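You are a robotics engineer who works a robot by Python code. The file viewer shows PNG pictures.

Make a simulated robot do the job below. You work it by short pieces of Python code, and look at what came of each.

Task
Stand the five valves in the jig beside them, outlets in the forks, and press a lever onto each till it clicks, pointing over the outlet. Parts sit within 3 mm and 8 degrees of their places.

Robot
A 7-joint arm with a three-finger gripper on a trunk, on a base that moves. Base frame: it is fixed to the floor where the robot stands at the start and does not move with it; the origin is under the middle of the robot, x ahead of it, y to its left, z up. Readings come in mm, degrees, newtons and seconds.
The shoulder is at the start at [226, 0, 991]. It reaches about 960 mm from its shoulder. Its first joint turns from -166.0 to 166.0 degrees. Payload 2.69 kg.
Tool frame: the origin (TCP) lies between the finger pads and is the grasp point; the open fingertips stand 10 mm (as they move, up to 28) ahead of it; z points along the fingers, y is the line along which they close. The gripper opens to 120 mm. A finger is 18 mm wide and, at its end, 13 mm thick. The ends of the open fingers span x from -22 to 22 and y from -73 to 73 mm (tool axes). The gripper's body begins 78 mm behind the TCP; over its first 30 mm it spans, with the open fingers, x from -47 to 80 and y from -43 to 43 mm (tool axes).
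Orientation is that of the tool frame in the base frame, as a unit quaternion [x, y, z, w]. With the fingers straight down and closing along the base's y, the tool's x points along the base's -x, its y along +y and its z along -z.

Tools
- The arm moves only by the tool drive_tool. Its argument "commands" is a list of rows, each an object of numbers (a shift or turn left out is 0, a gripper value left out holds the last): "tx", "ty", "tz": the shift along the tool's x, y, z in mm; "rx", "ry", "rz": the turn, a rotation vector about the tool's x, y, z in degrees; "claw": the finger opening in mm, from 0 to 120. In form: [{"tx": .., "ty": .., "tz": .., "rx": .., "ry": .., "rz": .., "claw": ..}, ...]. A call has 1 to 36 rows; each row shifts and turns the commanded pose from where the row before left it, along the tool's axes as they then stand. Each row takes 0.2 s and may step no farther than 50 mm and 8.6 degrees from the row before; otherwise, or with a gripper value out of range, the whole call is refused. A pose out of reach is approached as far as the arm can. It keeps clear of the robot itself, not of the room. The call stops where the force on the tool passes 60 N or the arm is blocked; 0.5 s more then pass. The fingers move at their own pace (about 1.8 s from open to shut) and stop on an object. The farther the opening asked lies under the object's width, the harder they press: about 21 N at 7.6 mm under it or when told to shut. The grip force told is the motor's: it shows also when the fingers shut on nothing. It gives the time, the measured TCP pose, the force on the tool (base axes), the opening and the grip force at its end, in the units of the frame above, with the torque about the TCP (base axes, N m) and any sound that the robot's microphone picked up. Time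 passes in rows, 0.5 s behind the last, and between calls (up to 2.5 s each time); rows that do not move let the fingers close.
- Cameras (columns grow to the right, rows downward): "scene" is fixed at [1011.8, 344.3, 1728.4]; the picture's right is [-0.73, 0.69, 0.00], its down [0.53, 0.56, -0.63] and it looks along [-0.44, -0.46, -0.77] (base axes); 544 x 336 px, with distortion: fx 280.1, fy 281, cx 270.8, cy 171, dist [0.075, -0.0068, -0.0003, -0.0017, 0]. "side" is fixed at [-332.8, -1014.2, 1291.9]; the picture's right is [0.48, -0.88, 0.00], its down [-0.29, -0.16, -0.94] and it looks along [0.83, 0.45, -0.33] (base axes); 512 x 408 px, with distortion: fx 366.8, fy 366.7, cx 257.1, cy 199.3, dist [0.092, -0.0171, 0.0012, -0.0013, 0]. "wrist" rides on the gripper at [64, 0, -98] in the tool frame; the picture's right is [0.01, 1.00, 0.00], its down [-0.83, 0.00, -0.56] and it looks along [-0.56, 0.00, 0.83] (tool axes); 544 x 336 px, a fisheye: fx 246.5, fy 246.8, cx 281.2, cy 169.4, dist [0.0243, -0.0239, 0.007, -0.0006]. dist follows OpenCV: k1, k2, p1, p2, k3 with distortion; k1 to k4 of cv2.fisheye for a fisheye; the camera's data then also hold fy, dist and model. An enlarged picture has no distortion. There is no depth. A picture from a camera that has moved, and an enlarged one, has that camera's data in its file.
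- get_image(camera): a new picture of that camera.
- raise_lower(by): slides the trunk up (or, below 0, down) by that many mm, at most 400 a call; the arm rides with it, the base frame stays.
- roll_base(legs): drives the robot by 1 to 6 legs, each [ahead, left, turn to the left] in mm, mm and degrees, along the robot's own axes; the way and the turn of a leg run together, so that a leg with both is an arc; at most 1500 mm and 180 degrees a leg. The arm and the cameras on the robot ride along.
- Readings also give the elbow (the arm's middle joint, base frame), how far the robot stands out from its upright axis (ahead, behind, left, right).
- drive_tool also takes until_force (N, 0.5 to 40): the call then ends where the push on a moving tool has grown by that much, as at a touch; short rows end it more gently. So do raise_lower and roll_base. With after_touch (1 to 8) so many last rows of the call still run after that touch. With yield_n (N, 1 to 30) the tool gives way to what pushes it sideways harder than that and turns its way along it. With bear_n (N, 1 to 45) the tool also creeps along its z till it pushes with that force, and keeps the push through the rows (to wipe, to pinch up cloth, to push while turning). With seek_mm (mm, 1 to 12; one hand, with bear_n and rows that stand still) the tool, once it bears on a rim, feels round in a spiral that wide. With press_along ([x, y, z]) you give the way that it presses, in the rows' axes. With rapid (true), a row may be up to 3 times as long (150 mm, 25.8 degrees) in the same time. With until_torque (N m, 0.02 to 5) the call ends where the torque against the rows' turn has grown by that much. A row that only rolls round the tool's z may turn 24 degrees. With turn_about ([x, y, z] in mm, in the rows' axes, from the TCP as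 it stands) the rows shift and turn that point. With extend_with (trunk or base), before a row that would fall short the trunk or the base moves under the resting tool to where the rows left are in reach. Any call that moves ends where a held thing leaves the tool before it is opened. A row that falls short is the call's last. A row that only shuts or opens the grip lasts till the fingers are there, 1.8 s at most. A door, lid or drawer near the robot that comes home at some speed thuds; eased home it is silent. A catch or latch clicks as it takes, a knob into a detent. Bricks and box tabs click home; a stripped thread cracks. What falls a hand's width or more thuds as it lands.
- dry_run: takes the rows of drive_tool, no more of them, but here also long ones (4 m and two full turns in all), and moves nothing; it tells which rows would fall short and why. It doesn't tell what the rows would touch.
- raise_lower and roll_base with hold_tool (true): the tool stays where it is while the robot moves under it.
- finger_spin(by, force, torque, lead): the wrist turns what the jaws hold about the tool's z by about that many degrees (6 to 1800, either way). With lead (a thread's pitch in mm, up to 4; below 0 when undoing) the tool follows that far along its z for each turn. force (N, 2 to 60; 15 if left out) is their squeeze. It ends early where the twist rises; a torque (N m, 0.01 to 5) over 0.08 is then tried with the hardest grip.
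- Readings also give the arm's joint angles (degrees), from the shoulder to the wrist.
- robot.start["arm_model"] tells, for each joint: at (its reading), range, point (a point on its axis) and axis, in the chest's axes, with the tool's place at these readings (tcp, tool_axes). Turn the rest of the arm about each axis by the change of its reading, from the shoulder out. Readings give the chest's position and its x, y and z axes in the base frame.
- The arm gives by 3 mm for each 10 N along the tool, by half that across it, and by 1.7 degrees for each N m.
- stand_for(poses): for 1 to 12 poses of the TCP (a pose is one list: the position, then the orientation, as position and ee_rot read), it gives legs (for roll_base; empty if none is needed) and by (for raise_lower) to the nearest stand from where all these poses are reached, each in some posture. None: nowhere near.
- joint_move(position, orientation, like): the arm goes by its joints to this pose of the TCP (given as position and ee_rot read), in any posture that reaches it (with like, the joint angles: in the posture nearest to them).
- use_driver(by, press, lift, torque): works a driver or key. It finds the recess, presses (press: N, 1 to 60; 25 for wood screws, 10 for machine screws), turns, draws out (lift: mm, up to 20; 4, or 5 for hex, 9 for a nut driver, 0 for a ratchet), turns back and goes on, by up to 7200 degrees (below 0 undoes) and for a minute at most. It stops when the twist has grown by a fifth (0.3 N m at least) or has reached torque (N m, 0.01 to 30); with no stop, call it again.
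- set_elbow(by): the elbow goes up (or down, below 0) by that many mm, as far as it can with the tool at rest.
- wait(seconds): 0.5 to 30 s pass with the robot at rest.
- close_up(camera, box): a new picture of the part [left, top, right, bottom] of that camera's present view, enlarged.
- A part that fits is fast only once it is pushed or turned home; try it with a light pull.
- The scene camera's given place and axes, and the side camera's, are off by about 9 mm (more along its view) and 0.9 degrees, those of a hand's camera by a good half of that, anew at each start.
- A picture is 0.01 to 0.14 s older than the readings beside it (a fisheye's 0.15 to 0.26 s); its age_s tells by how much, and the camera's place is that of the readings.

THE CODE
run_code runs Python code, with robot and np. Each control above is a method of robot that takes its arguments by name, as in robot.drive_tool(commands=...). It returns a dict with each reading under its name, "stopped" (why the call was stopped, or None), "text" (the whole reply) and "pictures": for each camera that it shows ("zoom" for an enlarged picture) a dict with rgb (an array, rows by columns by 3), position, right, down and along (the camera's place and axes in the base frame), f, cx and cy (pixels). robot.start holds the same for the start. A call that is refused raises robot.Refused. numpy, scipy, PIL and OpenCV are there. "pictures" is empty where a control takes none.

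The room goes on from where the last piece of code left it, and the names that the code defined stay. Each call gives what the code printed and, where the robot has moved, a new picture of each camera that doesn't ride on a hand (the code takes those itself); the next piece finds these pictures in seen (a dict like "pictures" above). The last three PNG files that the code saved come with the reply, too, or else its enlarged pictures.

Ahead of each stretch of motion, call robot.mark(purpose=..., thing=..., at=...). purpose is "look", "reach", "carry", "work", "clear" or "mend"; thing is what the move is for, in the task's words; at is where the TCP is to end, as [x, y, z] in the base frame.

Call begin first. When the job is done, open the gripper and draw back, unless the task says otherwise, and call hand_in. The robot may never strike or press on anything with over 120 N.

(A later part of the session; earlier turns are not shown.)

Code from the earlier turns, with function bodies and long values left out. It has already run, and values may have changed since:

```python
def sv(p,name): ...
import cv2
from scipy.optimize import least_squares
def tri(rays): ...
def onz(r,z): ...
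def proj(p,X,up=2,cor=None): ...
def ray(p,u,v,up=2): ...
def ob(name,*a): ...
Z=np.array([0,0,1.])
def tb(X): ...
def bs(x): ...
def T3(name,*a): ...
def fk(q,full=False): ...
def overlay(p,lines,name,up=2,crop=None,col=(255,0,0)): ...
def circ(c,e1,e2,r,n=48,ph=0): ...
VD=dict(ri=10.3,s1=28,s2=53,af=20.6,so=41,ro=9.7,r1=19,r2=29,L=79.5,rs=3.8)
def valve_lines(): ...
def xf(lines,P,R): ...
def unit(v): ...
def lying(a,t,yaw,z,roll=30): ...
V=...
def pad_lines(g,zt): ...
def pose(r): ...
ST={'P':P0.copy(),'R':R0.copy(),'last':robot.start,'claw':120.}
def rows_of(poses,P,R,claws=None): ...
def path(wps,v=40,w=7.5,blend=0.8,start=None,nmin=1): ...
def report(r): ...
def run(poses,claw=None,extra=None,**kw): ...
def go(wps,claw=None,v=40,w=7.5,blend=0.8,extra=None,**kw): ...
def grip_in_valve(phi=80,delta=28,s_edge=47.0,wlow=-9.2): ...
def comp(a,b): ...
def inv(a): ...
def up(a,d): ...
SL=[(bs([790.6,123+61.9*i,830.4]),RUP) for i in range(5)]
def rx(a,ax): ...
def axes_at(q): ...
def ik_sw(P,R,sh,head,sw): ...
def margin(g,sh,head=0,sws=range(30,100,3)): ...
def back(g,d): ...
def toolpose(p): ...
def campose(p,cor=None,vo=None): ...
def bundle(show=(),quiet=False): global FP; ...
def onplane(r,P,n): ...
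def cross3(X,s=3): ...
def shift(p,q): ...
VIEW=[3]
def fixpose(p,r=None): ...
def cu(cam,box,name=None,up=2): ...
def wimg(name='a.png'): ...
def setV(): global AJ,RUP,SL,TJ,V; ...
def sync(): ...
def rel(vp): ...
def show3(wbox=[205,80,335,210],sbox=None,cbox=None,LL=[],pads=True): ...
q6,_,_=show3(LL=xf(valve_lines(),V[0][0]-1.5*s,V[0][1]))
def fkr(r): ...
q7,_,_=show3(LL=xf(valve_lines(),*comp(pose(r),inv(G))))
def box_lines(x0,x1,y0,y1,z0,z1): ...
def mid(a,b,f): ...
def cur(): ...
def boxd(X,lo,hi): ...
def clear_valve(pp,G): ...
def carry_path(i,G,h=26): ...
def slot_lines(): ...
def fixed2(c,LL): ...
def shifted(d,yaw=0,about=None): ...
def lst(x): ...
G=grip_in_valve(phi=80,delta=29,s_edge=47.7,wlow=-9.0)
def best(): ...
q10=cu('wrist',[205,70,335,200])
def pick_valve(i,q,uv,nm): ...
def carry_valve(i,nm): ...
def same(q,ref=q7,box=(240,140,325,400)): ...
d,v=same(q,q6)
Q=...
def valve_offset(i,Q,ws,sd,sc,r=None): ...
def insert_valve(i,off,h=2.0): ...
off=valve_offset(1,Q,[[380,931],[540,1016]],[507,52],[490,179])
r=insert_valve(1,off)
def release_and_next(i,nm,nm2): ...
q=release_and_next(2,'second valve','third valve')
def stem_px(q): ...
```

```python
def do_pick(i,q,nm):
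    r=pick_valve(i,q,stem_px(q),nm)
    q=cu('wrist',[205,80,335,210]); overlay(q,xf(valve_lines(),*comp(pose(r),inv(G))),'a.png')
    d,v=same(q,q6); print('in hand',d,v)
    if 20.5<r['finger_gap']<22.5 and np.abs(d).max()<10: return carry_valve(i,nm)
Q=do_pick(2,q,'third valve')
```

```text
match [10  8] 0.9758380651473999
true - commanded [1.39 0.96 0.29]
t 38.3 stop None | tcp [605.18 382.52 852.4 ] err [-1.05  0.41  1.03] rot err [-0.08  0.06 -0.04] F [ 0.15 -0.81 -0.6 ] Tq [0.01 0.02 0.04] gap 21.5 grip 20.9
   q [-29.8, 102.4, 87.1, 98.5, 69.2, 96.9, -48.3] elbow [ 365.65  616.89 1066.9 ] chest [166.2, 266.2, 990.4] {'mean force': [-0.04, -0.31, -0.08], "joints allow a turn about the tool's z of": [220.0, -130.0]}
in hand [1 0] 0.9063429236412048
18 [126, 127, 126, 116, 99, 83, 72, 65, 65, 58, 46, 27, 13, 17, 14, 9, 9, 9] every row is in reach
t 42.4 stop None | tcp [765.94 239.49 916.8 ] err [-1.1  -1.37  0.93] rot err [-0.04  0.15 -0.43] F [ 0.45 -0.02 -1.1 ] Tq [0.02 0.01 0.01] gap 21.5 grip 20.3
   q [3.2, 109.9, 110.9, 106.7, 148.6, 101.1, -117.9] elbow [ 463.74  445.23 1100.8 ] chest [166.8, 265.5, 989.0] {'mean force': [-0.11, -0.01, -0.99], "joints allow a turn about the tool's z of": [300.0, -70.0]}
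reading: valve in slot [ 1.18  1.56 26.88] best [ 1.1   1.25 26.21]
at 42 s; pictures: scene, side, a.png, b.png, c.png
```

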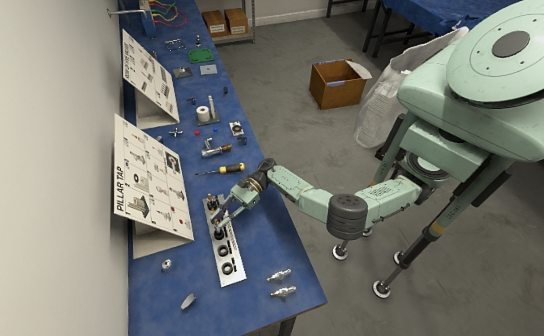

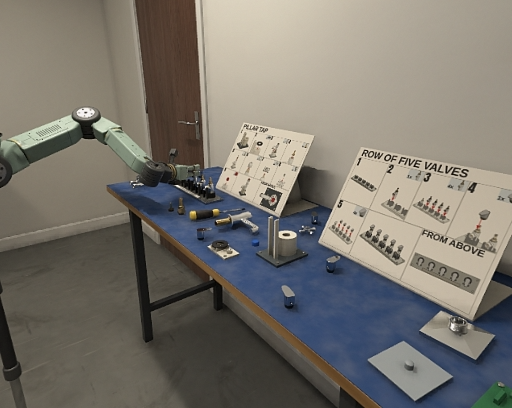

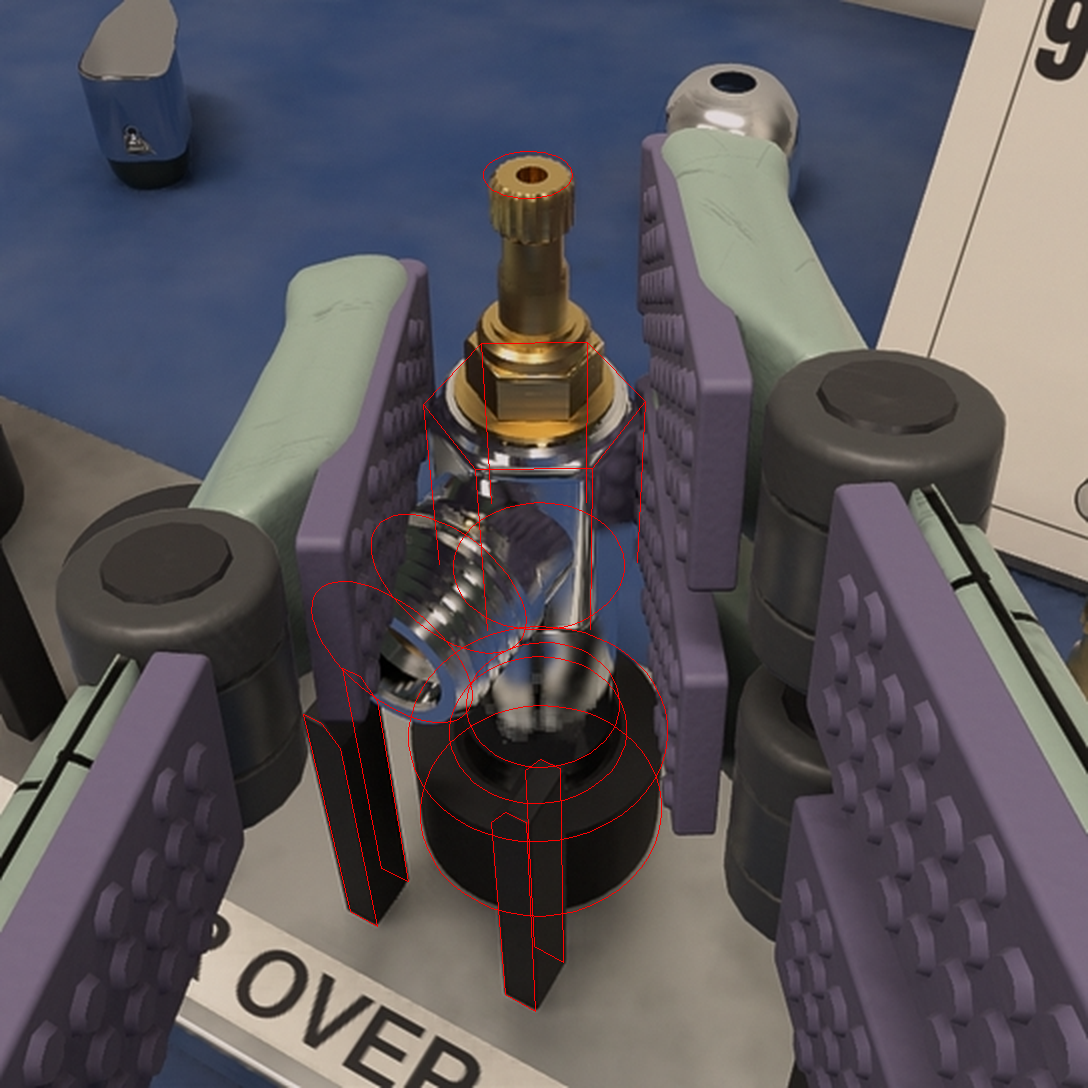

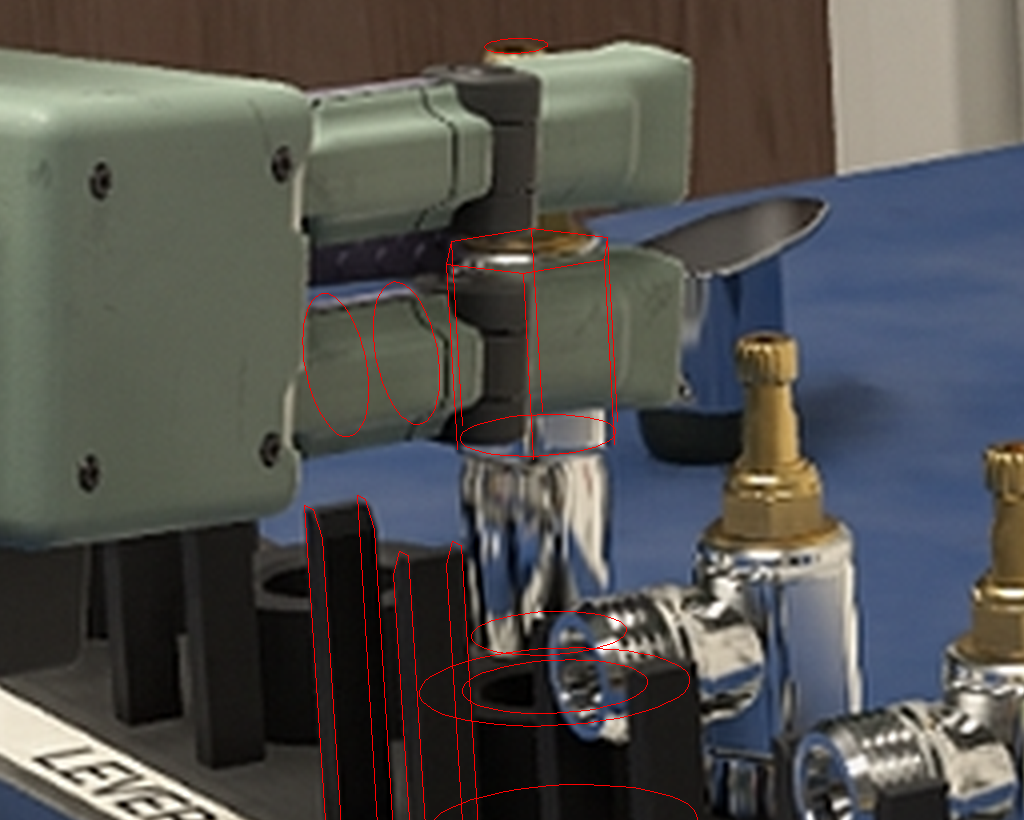

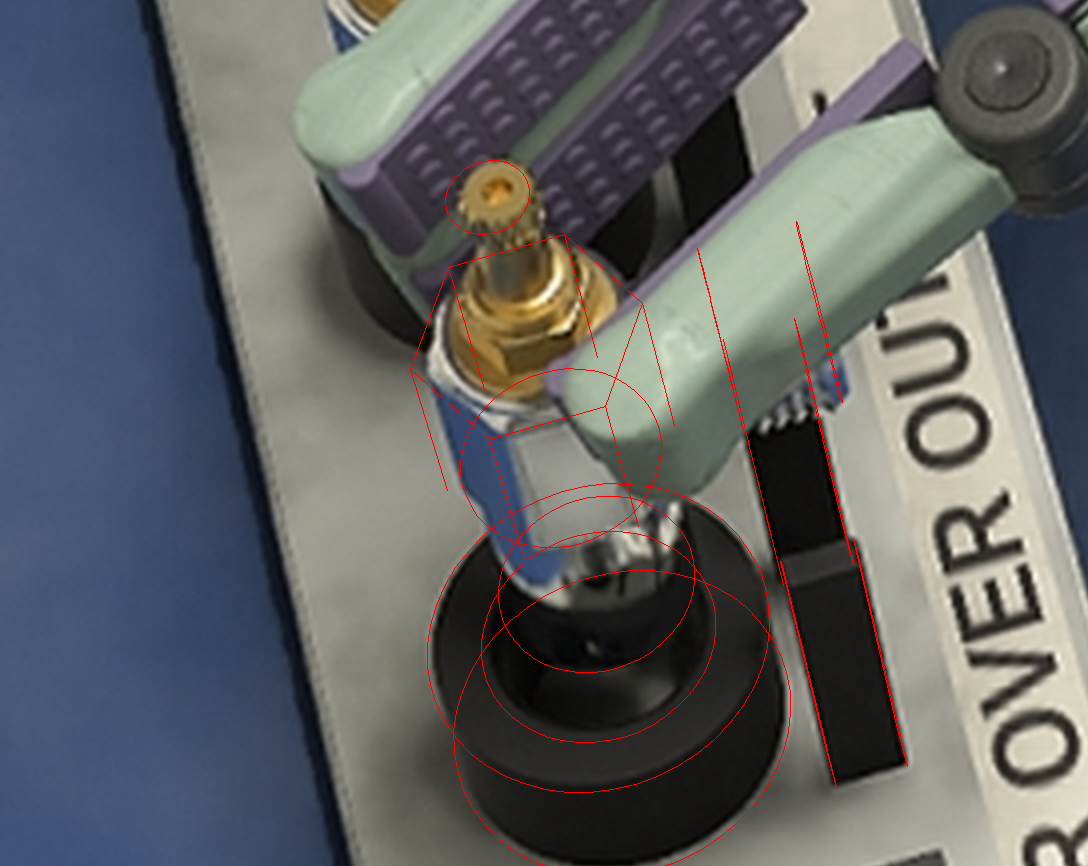

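```python
off=valve_offset(2,Q,[[377,924],[536,1009]],[513,49],[497,191])
r=insert_valve(2,off)
def free(r): return r['stopped'] is None and np.linalg.norm(r['ft_force'])<5
if free(r):
    q=release_and_next(3,'third valve','fourth valve'); print(stem_px(q))
```

```text
offset a,t,h [-1.6  -1.8  27.01] res [ 0.78 -0.54 -0.12 -1.03  0.19 -1.07 -1.55  0.58 -0.4  -0.02  0.09]
t 44.2 stop None | tcp [766.98 242.27 891.8 ] err [-1.66 -0.39  0.94] rot err [-0.07 -0.14 -0.42] F [ 1.88 -1.23 -1.4 ] Tq [-0.03 -0.09 -0.02] gap 21.5 grip 20.9
   q [4.1, 108.0, 113.7, 106.2, 150.4, 100.9, -120.3] elbow [ 467.64  444.37 1093.5 ] chest [165.4, 267.3, 992.0] {"joints allow a turn about the tool's z of": [300.0, -60.0]}
t 44.8 stop None | tcp [766.94 242.58 891.7 ] err [-1.7  -0.08  0.84] rot err [-0.15 -0.   -0.42] F [ 0.21 -0.45 -0.4 ] Tq [-0.02  0.05  0.  ] gap 26.8 grip 0.1
   q [4.1, 108.0, 113.7, 106.2, 150.5, 100.8, -120.4] elbow [ 468.06  444.67 1090.5 ] chest [165.3, 267.5, 992.0] {'mean force': [0.33, -0.61, -0.14], "joints allow a turn about the tool's z of": [300.0, -60.0]}
19 every row is in reach
t 49.1 stop None | tcp [663.55 446.79 888.8 ] err [-0.76 -0.53  1.69] rot err [ 0.31 -0.06 -0.3 ] F [ 0.17 -0.14 -0.2 ] Tq [-0.01  0.    0.03] gap 33.9 grip 0.2
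   q [-26.8, 105.3, 88.6, 80.6, 69.1, 101.8, -32.8] elbow [ 376.67  602.14 1088.2 ] chest [165.9, 265.7, 991.4] {'mean force': [-0.37, -0.11, 0.07], "joints allow a turn about the tool's z of": [200.0, -150.0]}
match [-4  1] 0.9217513203620911
[562 248]
at 49 s; pictures: scene, side, a.png, b.png, c.png
```

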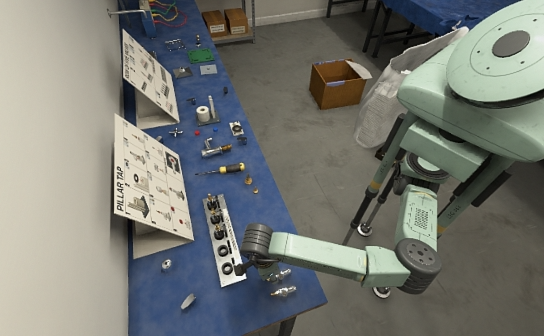

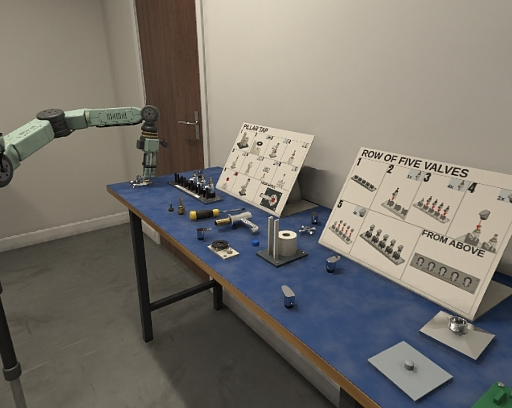

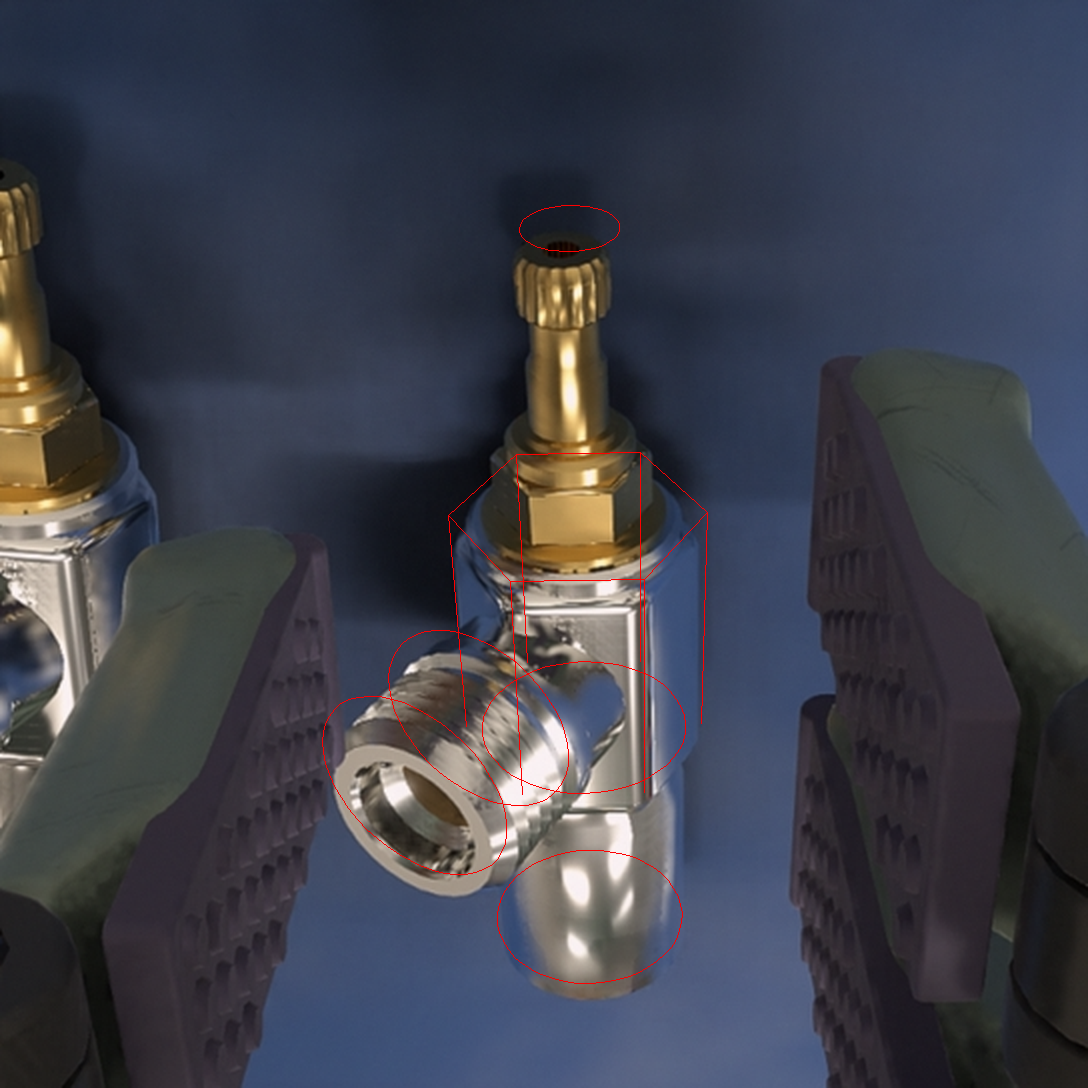

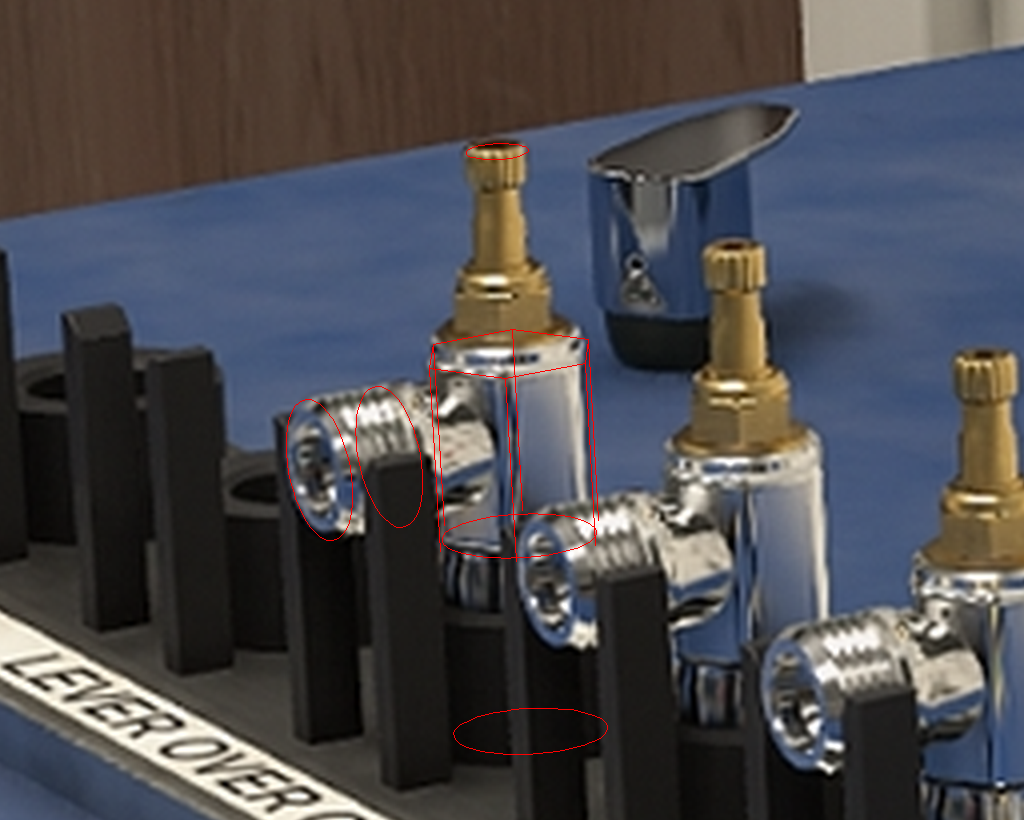

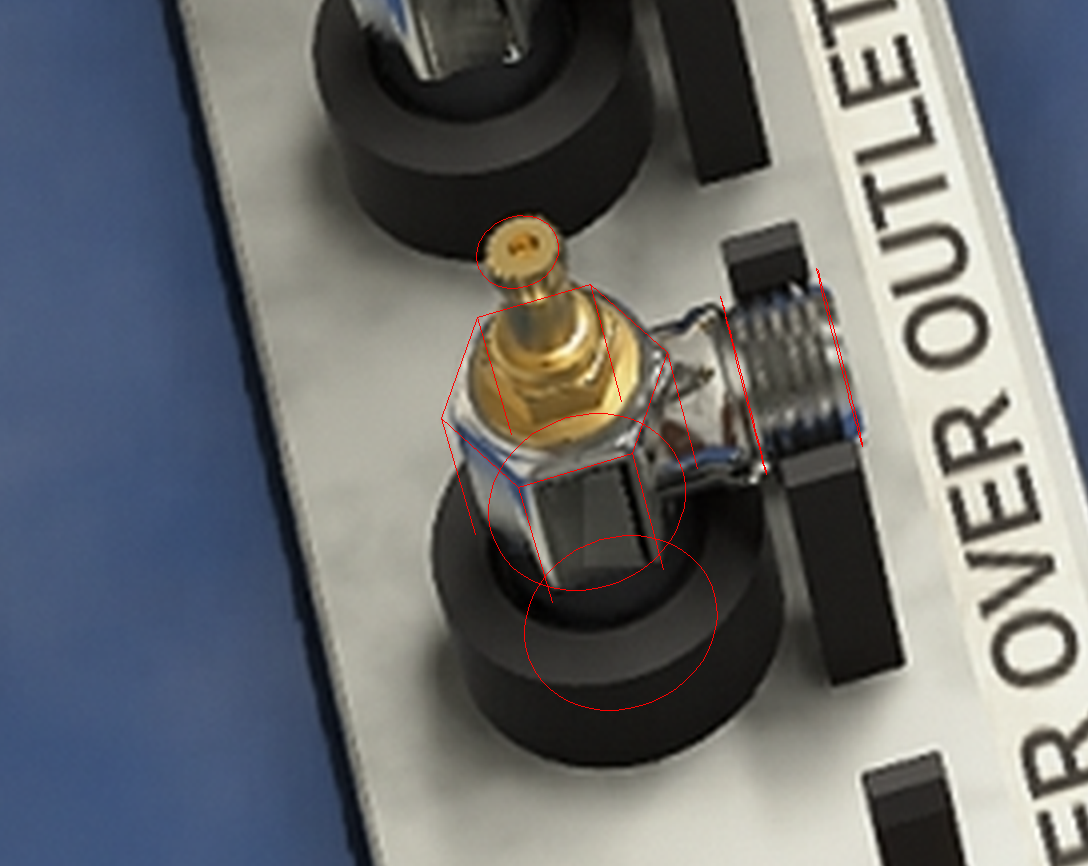

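```python
def yawV(i,deg):
    top=V[i][0]+V[i][1][:,2]*VD['L']; R=rx(deg,Z)@V[i][1]; V[i]=(top-R[:,2]*VD['L'],R)
yawV(3,0.7)
Q=do_pick(3,q,'fourth valve')
```

```text
match [-4  1] 0.9217513203620911
true - commanded [ 0.95 -1.13  0.6 ]
t 51.2 stop None | tcp [656.26 446.86 851.8 ] err [-1.84  0.64  0.44] rot err [ 0.2  -0.22 -0.04] F [ 0.41  0.08 -0.1 ] Tq [-0.01  0.02  0.02] gap 21.5 grip 20.7
   q [-28.4, 102.9, 90.5, 84.4, 70.8, 98.4, -35.1] elbow [ 374.21  611.13 1072.3 ] chest [166.0, 265.6, 991.3] {'mean force': [-0.18, -0.24, 0.13], "joints allow a turn about the tool's z of": [210.0, -140.0]}
in hand [ 0 -2] 0.9049307107925415
18 [81, 82, 81, 72, 57, 47, 44, 48, 49, 41, 32, 18, 13, 17, 14, 9, 9, 9] every row is in reach
t 56.1 stop None | tcp [763.14 303.62 915.9 ] err [-3.85  0.77  0.03] rot err [ 0.3   0.22 -0.3 ] F [-0.57  0.29 -1.2 ] Tq [-0.04  0.06 -0.01] gap 21.5 grip 21.0
   q [-6.9, 109.4, 109.3, 112.4, 153.1, 98.4, -116.4] elbow [ 442.65  502.22 1100.7 ] chest [166.0, 265.7, 991.6] {'mean force': [-0.03, 0.23, -0.57], "joints allow a turn about the tool's z of": [300.0, -60.0]}
reading: valve in slot [ 4.03 -0.99 26.02] best [ 3.78 -1.   26.68]
at 56 s; pictures: scene, side, a.png, b.png, c.png
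```

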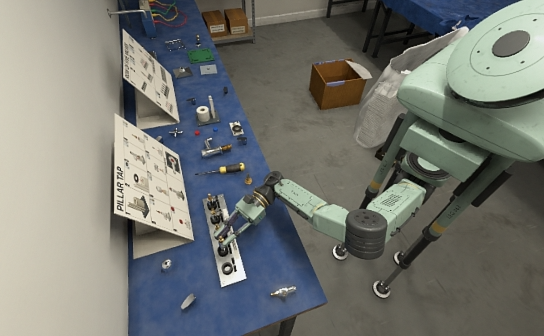

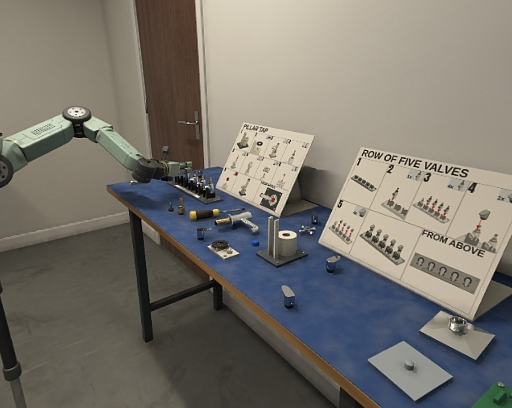

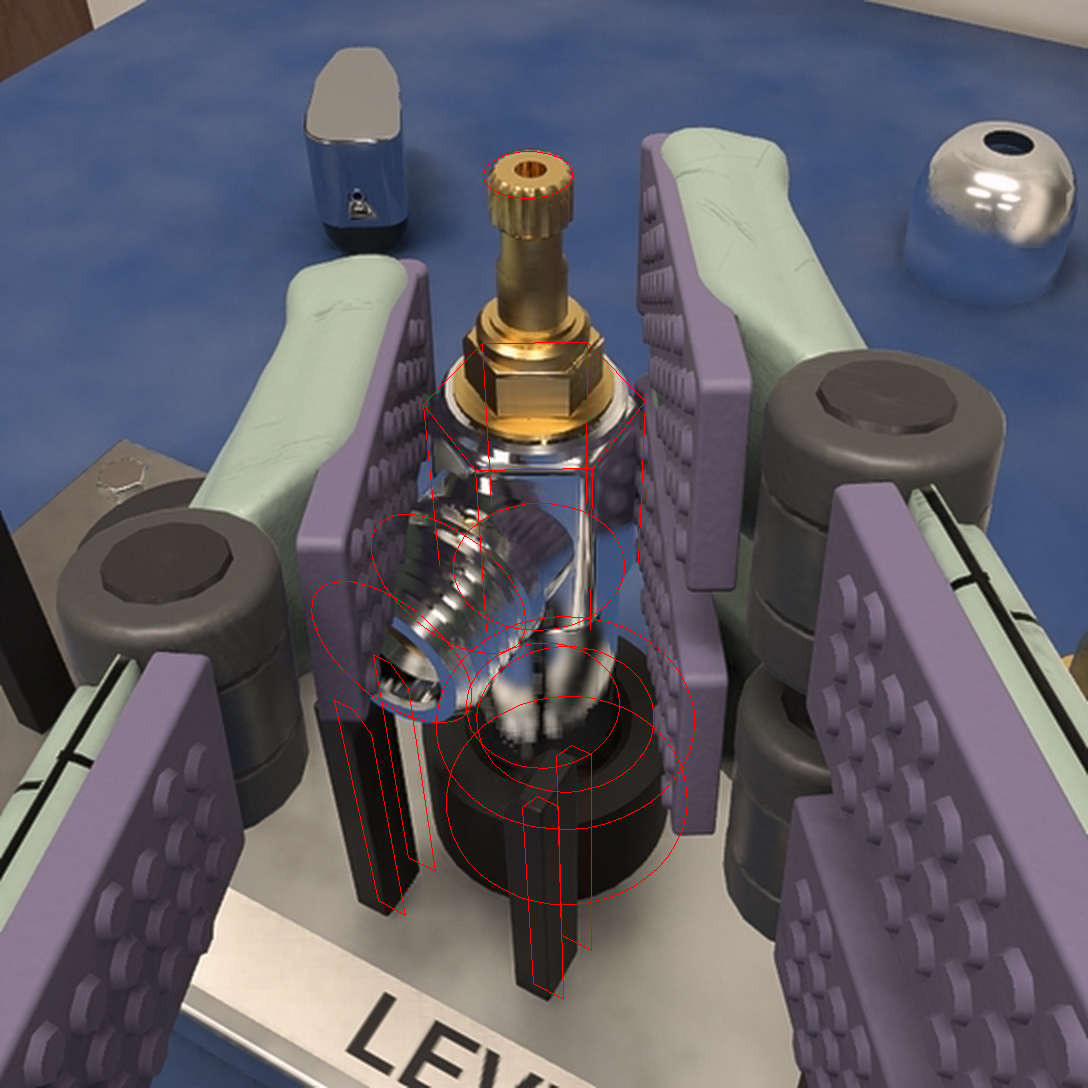

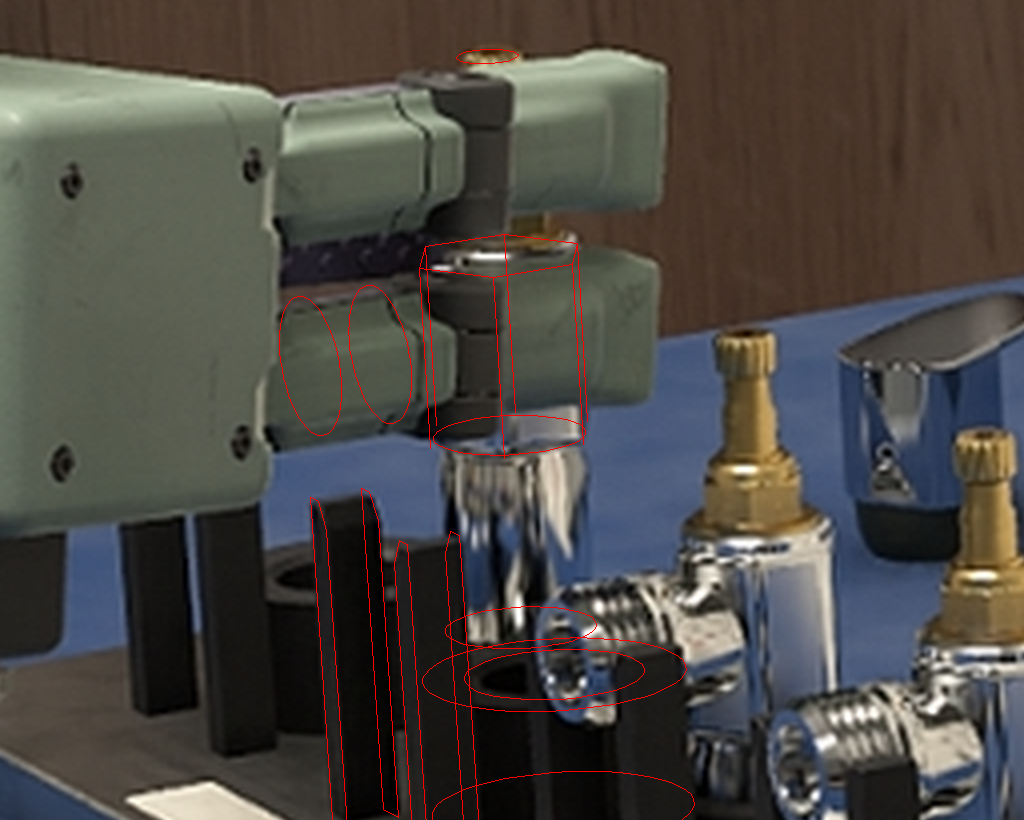

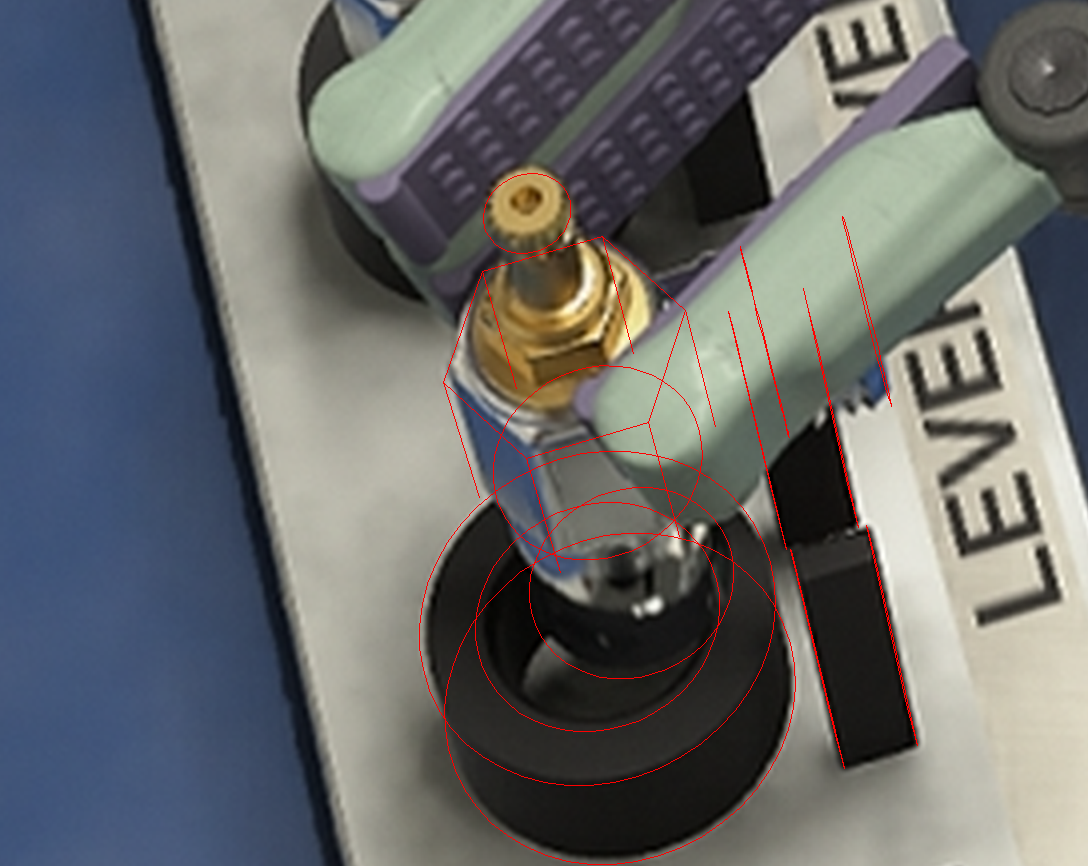

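```python
off=valve_offset(3,Q,[[388,915],[549,1001]],[491,54],[526,203])
r=insert_valve(3,off)
if free(r):
    q=release_and_next(4,'fourth valve','fifth valve'); print(stem_px(q))
```

```text
offset a,t,h [-3.31 -0.8  26.3 ] res [ 2.87 -0.18  1.08 -1.44  1.83  0.68 -2.95 -1.32 -0.09 -1.11  0.19]
t 57.8 stop None | tcp [768.94 303.19 890.8 ] err [-1.36 -0.46 -0.76] rot err [ 0.21  0.   -0.45] F [-0.4   0.15 -0.1 ] Tq [-0.06  0.01  0.02] gap 21.5 grip 21.1
   q [-5.9, 106.9, 111.6, 111.1, 155.6, 98.3, -117.9] elbow [ 448.95  498.06 1084.8 ] chest [166.1, 265.6, 991.6] {"joints allow a turn about the tool's z of": [300.0, -60.0]}
t 58.4 stop None | tcp [768.9  303.28 891.  ] err [-1.4  -0.37 -0.56] rot err [ 0.19  0.09 -0.28] F [0.36 0.17 0.4 ] Tq [-0.03 -0.01  0.01] gap 27.0 grip 0.0
   q [-5.9, 106.9, 111.6, 111.1, 155.5, 98.3, -117.8] elbow [ 448.95  498.06 1084.8 ] chest [166.0, 265.6, 991.6] {'mean force': [0.25, -0.01, -0.62], "joints allow a turn about the tool's z of": [300.0, -60.0]}
20 every row is in reach
t 62.9 stop None | tcp [666.97 494.41 888.4 ] err [-2.33  1.32  1.3 ] rot err [ 0.23 -0.01 -0.31] F [0.02 0.45 0.  ] Tq [-0.05  0.02 -0.02] gap 33.9 grip 0.1
   q [-28.8, 104.9, 88.9, 76.8, 71.6, 103.6, -19.5] elbow [ 368.73  609.17 1085.2 ] chest [165.9, 265.6, 991.3] {'mean force': [-0.2, 0.5, -0.24], "joints allow a turn about the tool's z of": [190.0, -160.0]}
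match [13 -7] 0.9224680662155151
[596 232]
at 63 s; pictures: scene, side, a.png, b.png, c.png
```

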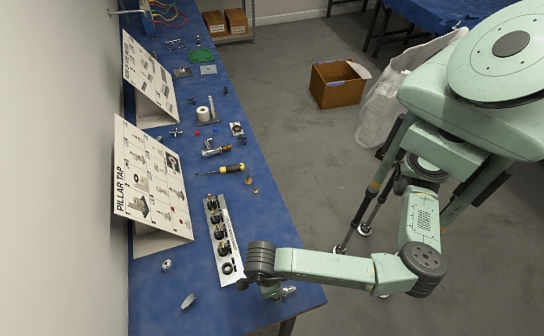

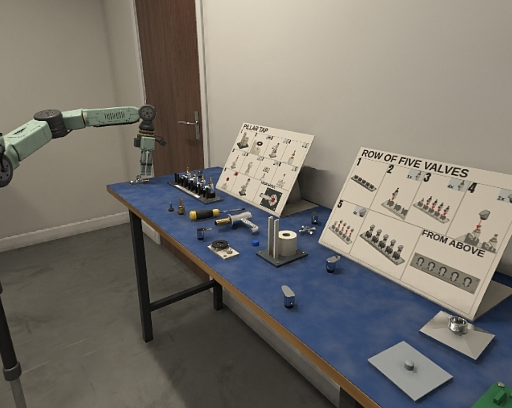

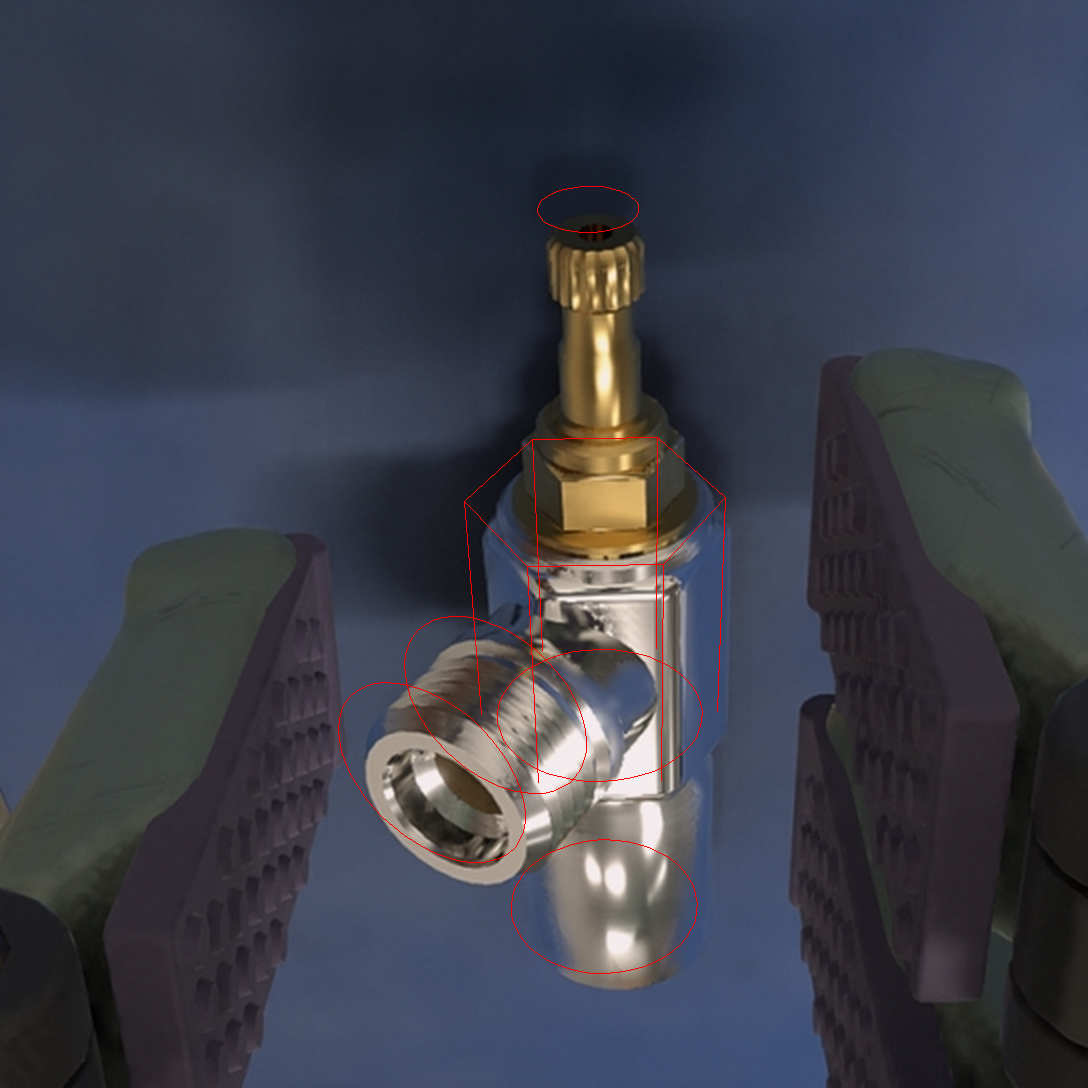

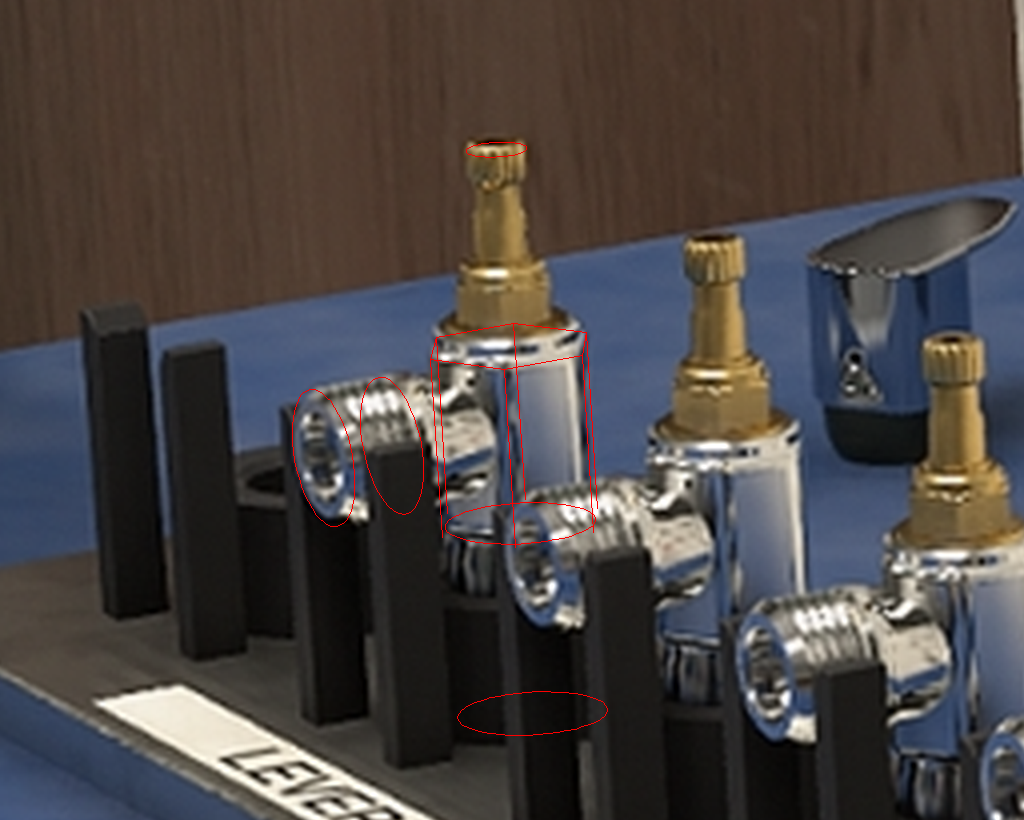

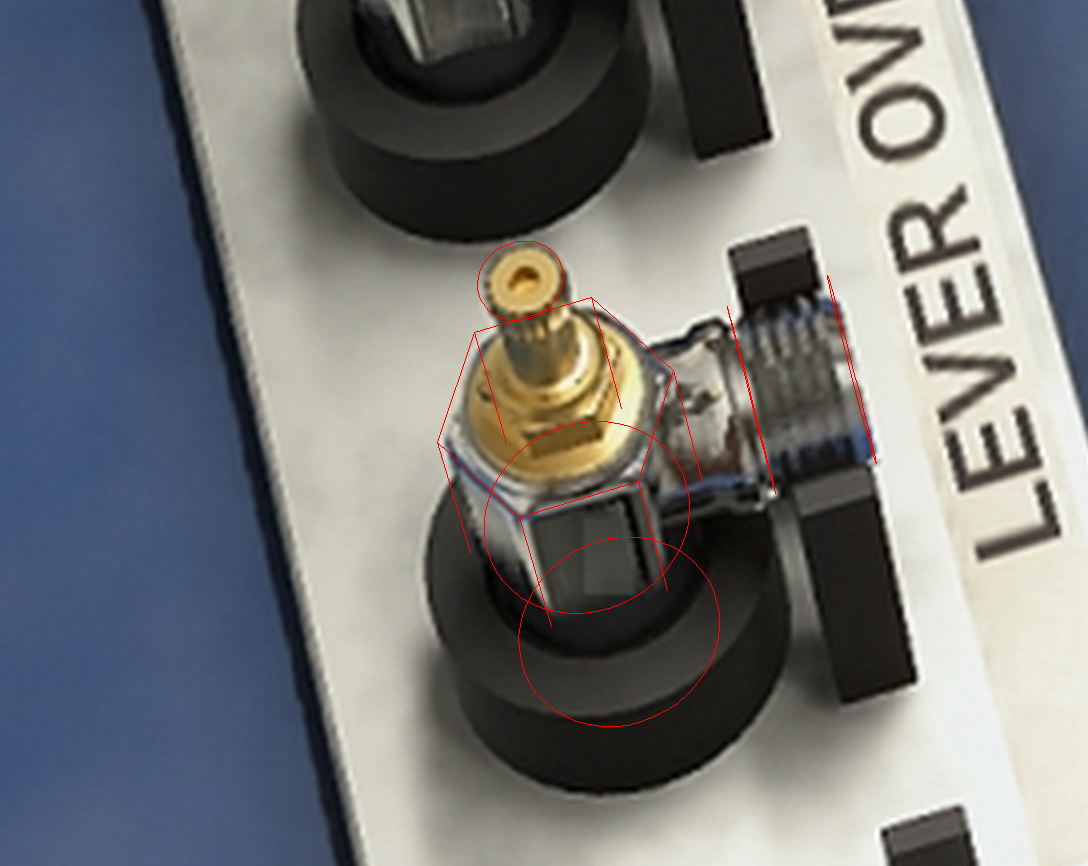

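```python
yawV(4,0.4)
Q=do_pick(4,q,'fifth valve')
```

```text
match [13 -7] 0.9224680662155151
true - commanded [-0.35  1.73  0.69]
t 64.9 stop None | tcp [661.41 492.86 851.4 ] err [-1.59 -0.03  0.05] rot err [ 0.15  0.08 -0.09] F [-0.22  0.01 -0.4 ] Tq [-0.01 -0.03  0.04] gap 21.7 grip 20.8
   q [-30.2, 102.3, 90.7, 80.4, 73.3, 100.4, -21.5] elbow [ 366.4   617.89 1067.3 ] chest [166.0, 265.6, 991.3] {'mean force': [0.29, 0.12, 0.14], "joints allow a turn about the tool's z of": [190.0, -160.0]}
in hand [0 2] 0.8394799828529358
19 [105, 106, 105, 97, 83, 70, 60, 56, 54, 49, 43, 27, 13, 14, 17, 13, 9, 9, 9] every row is in reach
t 69.3 stop None | tcp [766.71 363.19 915.1 ] err [-0.23 -1.66 -0.77] rot err [-0.03  0.16 -0.27] F [ 0.09  0.04 -0.7 ] Tq [-0.04  0.01  0.02] gap 21.7 grip 21.3
   q [-16.5, 107.6, 107.1, 115.5, 157.9, 94.1, -113.7] elbow [ 417.32  554.3  1090.2 ] chest [166.0, 265.6, 991.5] {'mean force': [0.03, 0.36, -0.86], "joints allow a turn about the tool's z of": [300.0, -60.0]}
reading: valve in slot [ 0.35  1.79 25.18] best [ 0.71  2.35 26.18]
at 69 s; pictures: scene, side, a.png, b.png, c.png
```

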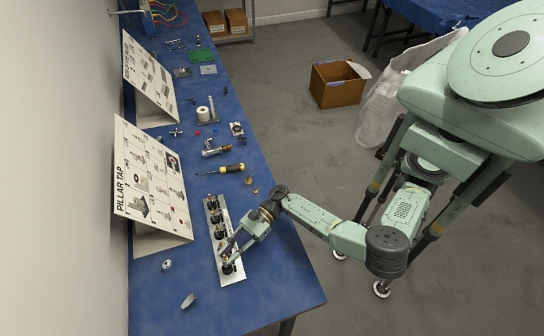

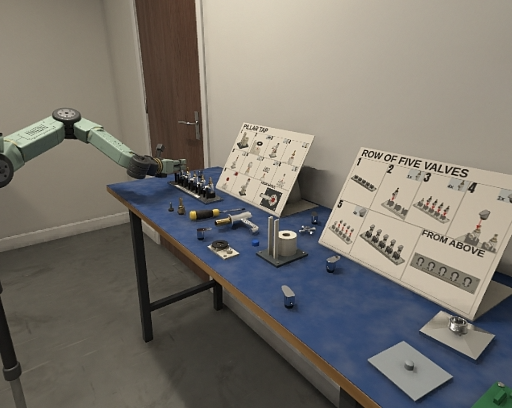

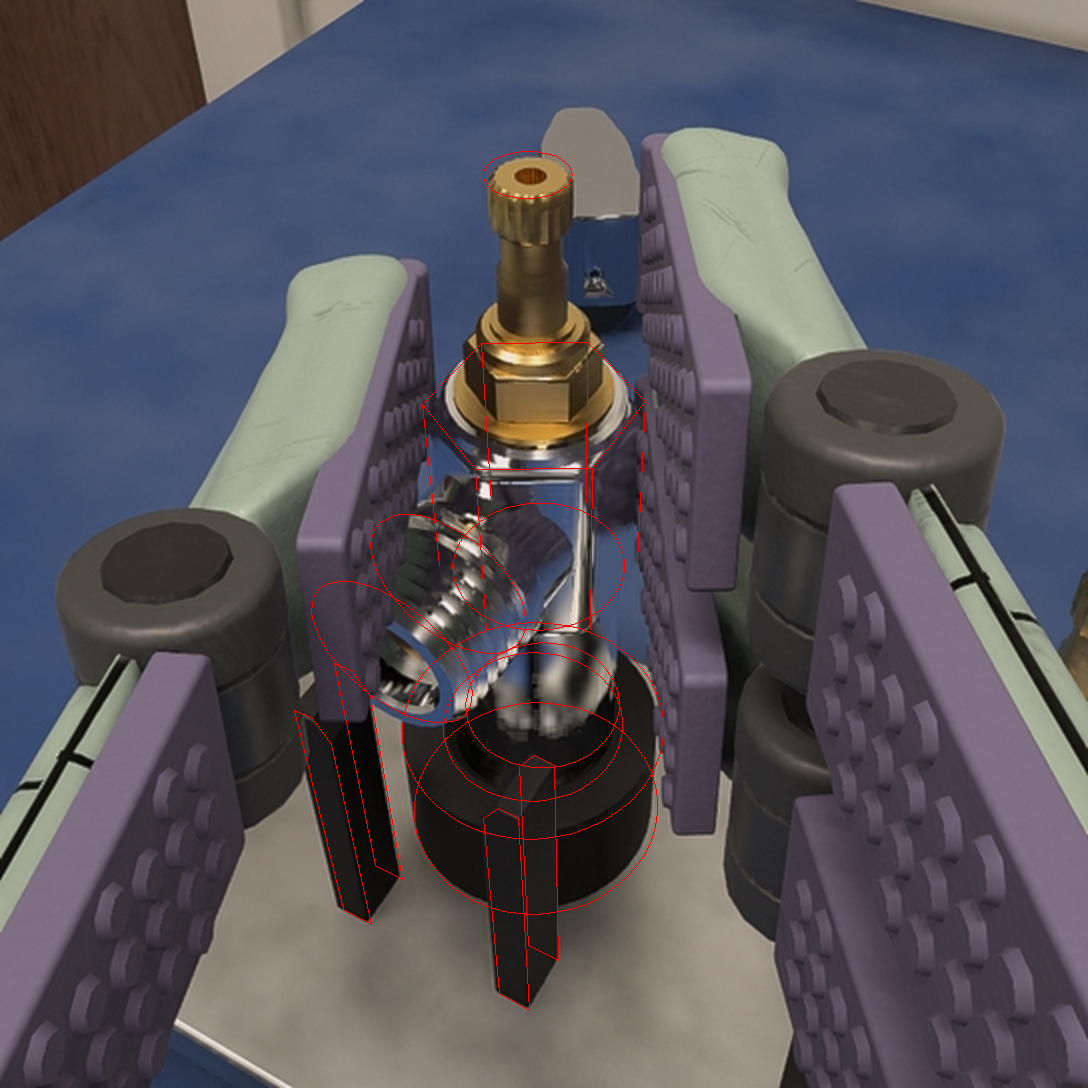

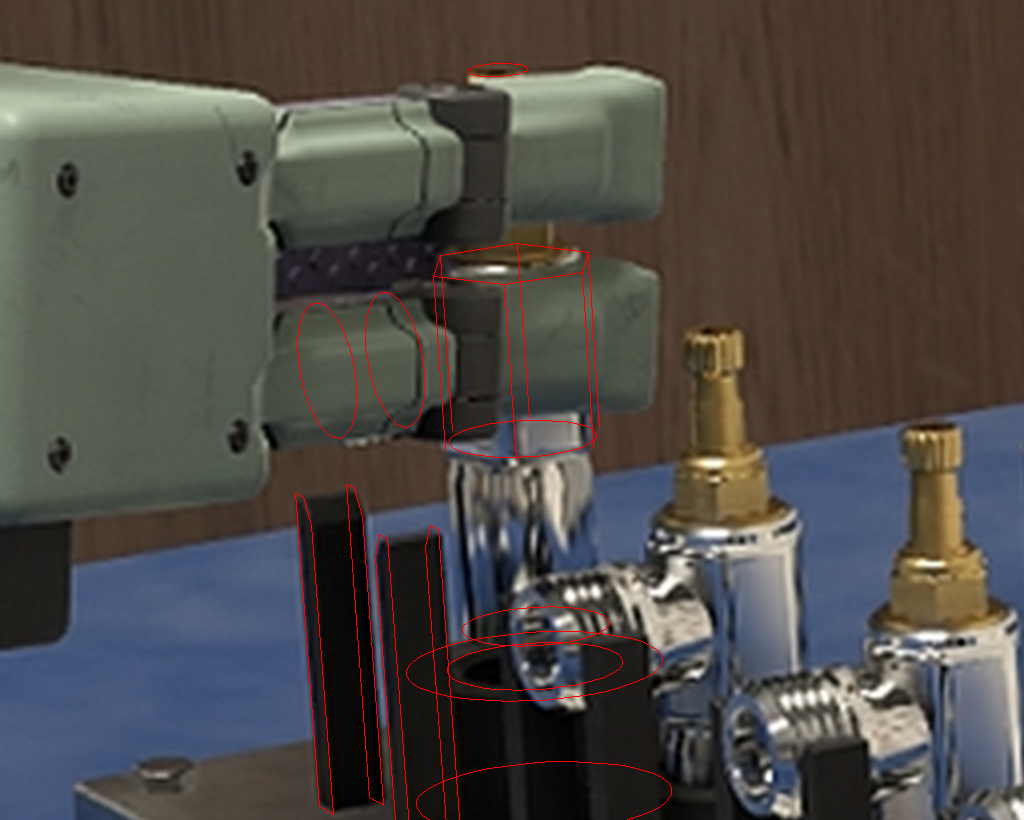

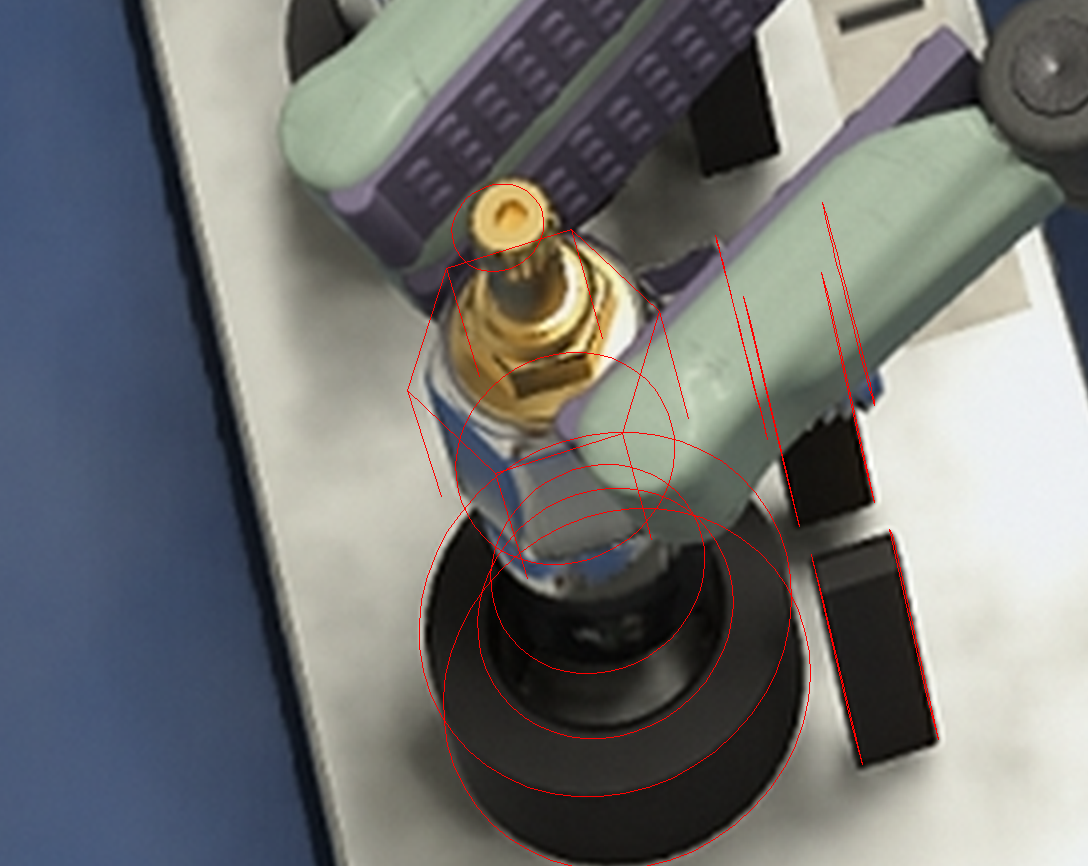

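```python
off=valve_offset(4,Q,[[370,921],[530,1007]],[495,71],[510,215])
off[0]+=0.3
r=insert_valve(4,off)
lv1=cu('scene',[156,281,220,321],'a.png')
```

```text
offset a,t,h [-1.04 -2.29 25.71] res [ 0.84 -0.49 -0.32 -1.13 -0.32 -1.06 -1.71  0.65 -0.63 -0.1   0.35]
t 71.1 stop None | tcp [766.07 366.53 891.9 ] err [-1.61 -0.62 -0.26] rot err [-0.    0.07 -0.43] F [ 0.18 -1.35  0.  ] Tq [-0.1   0.02 -0.03] gap 21.7 grip 21.2
   q [-16.1, 105.5, 109.4, 115.0, 160.4, 94.1, -115.0] elbow [ 421.05  554.57 1077.2 ] chest [166.1, 265.6, 991.5] {"joints allow a turn about the tool's z of": [300.0, -60.0]}
at 71 s; pictures: scene, side, b.png, c.png, a.png
```

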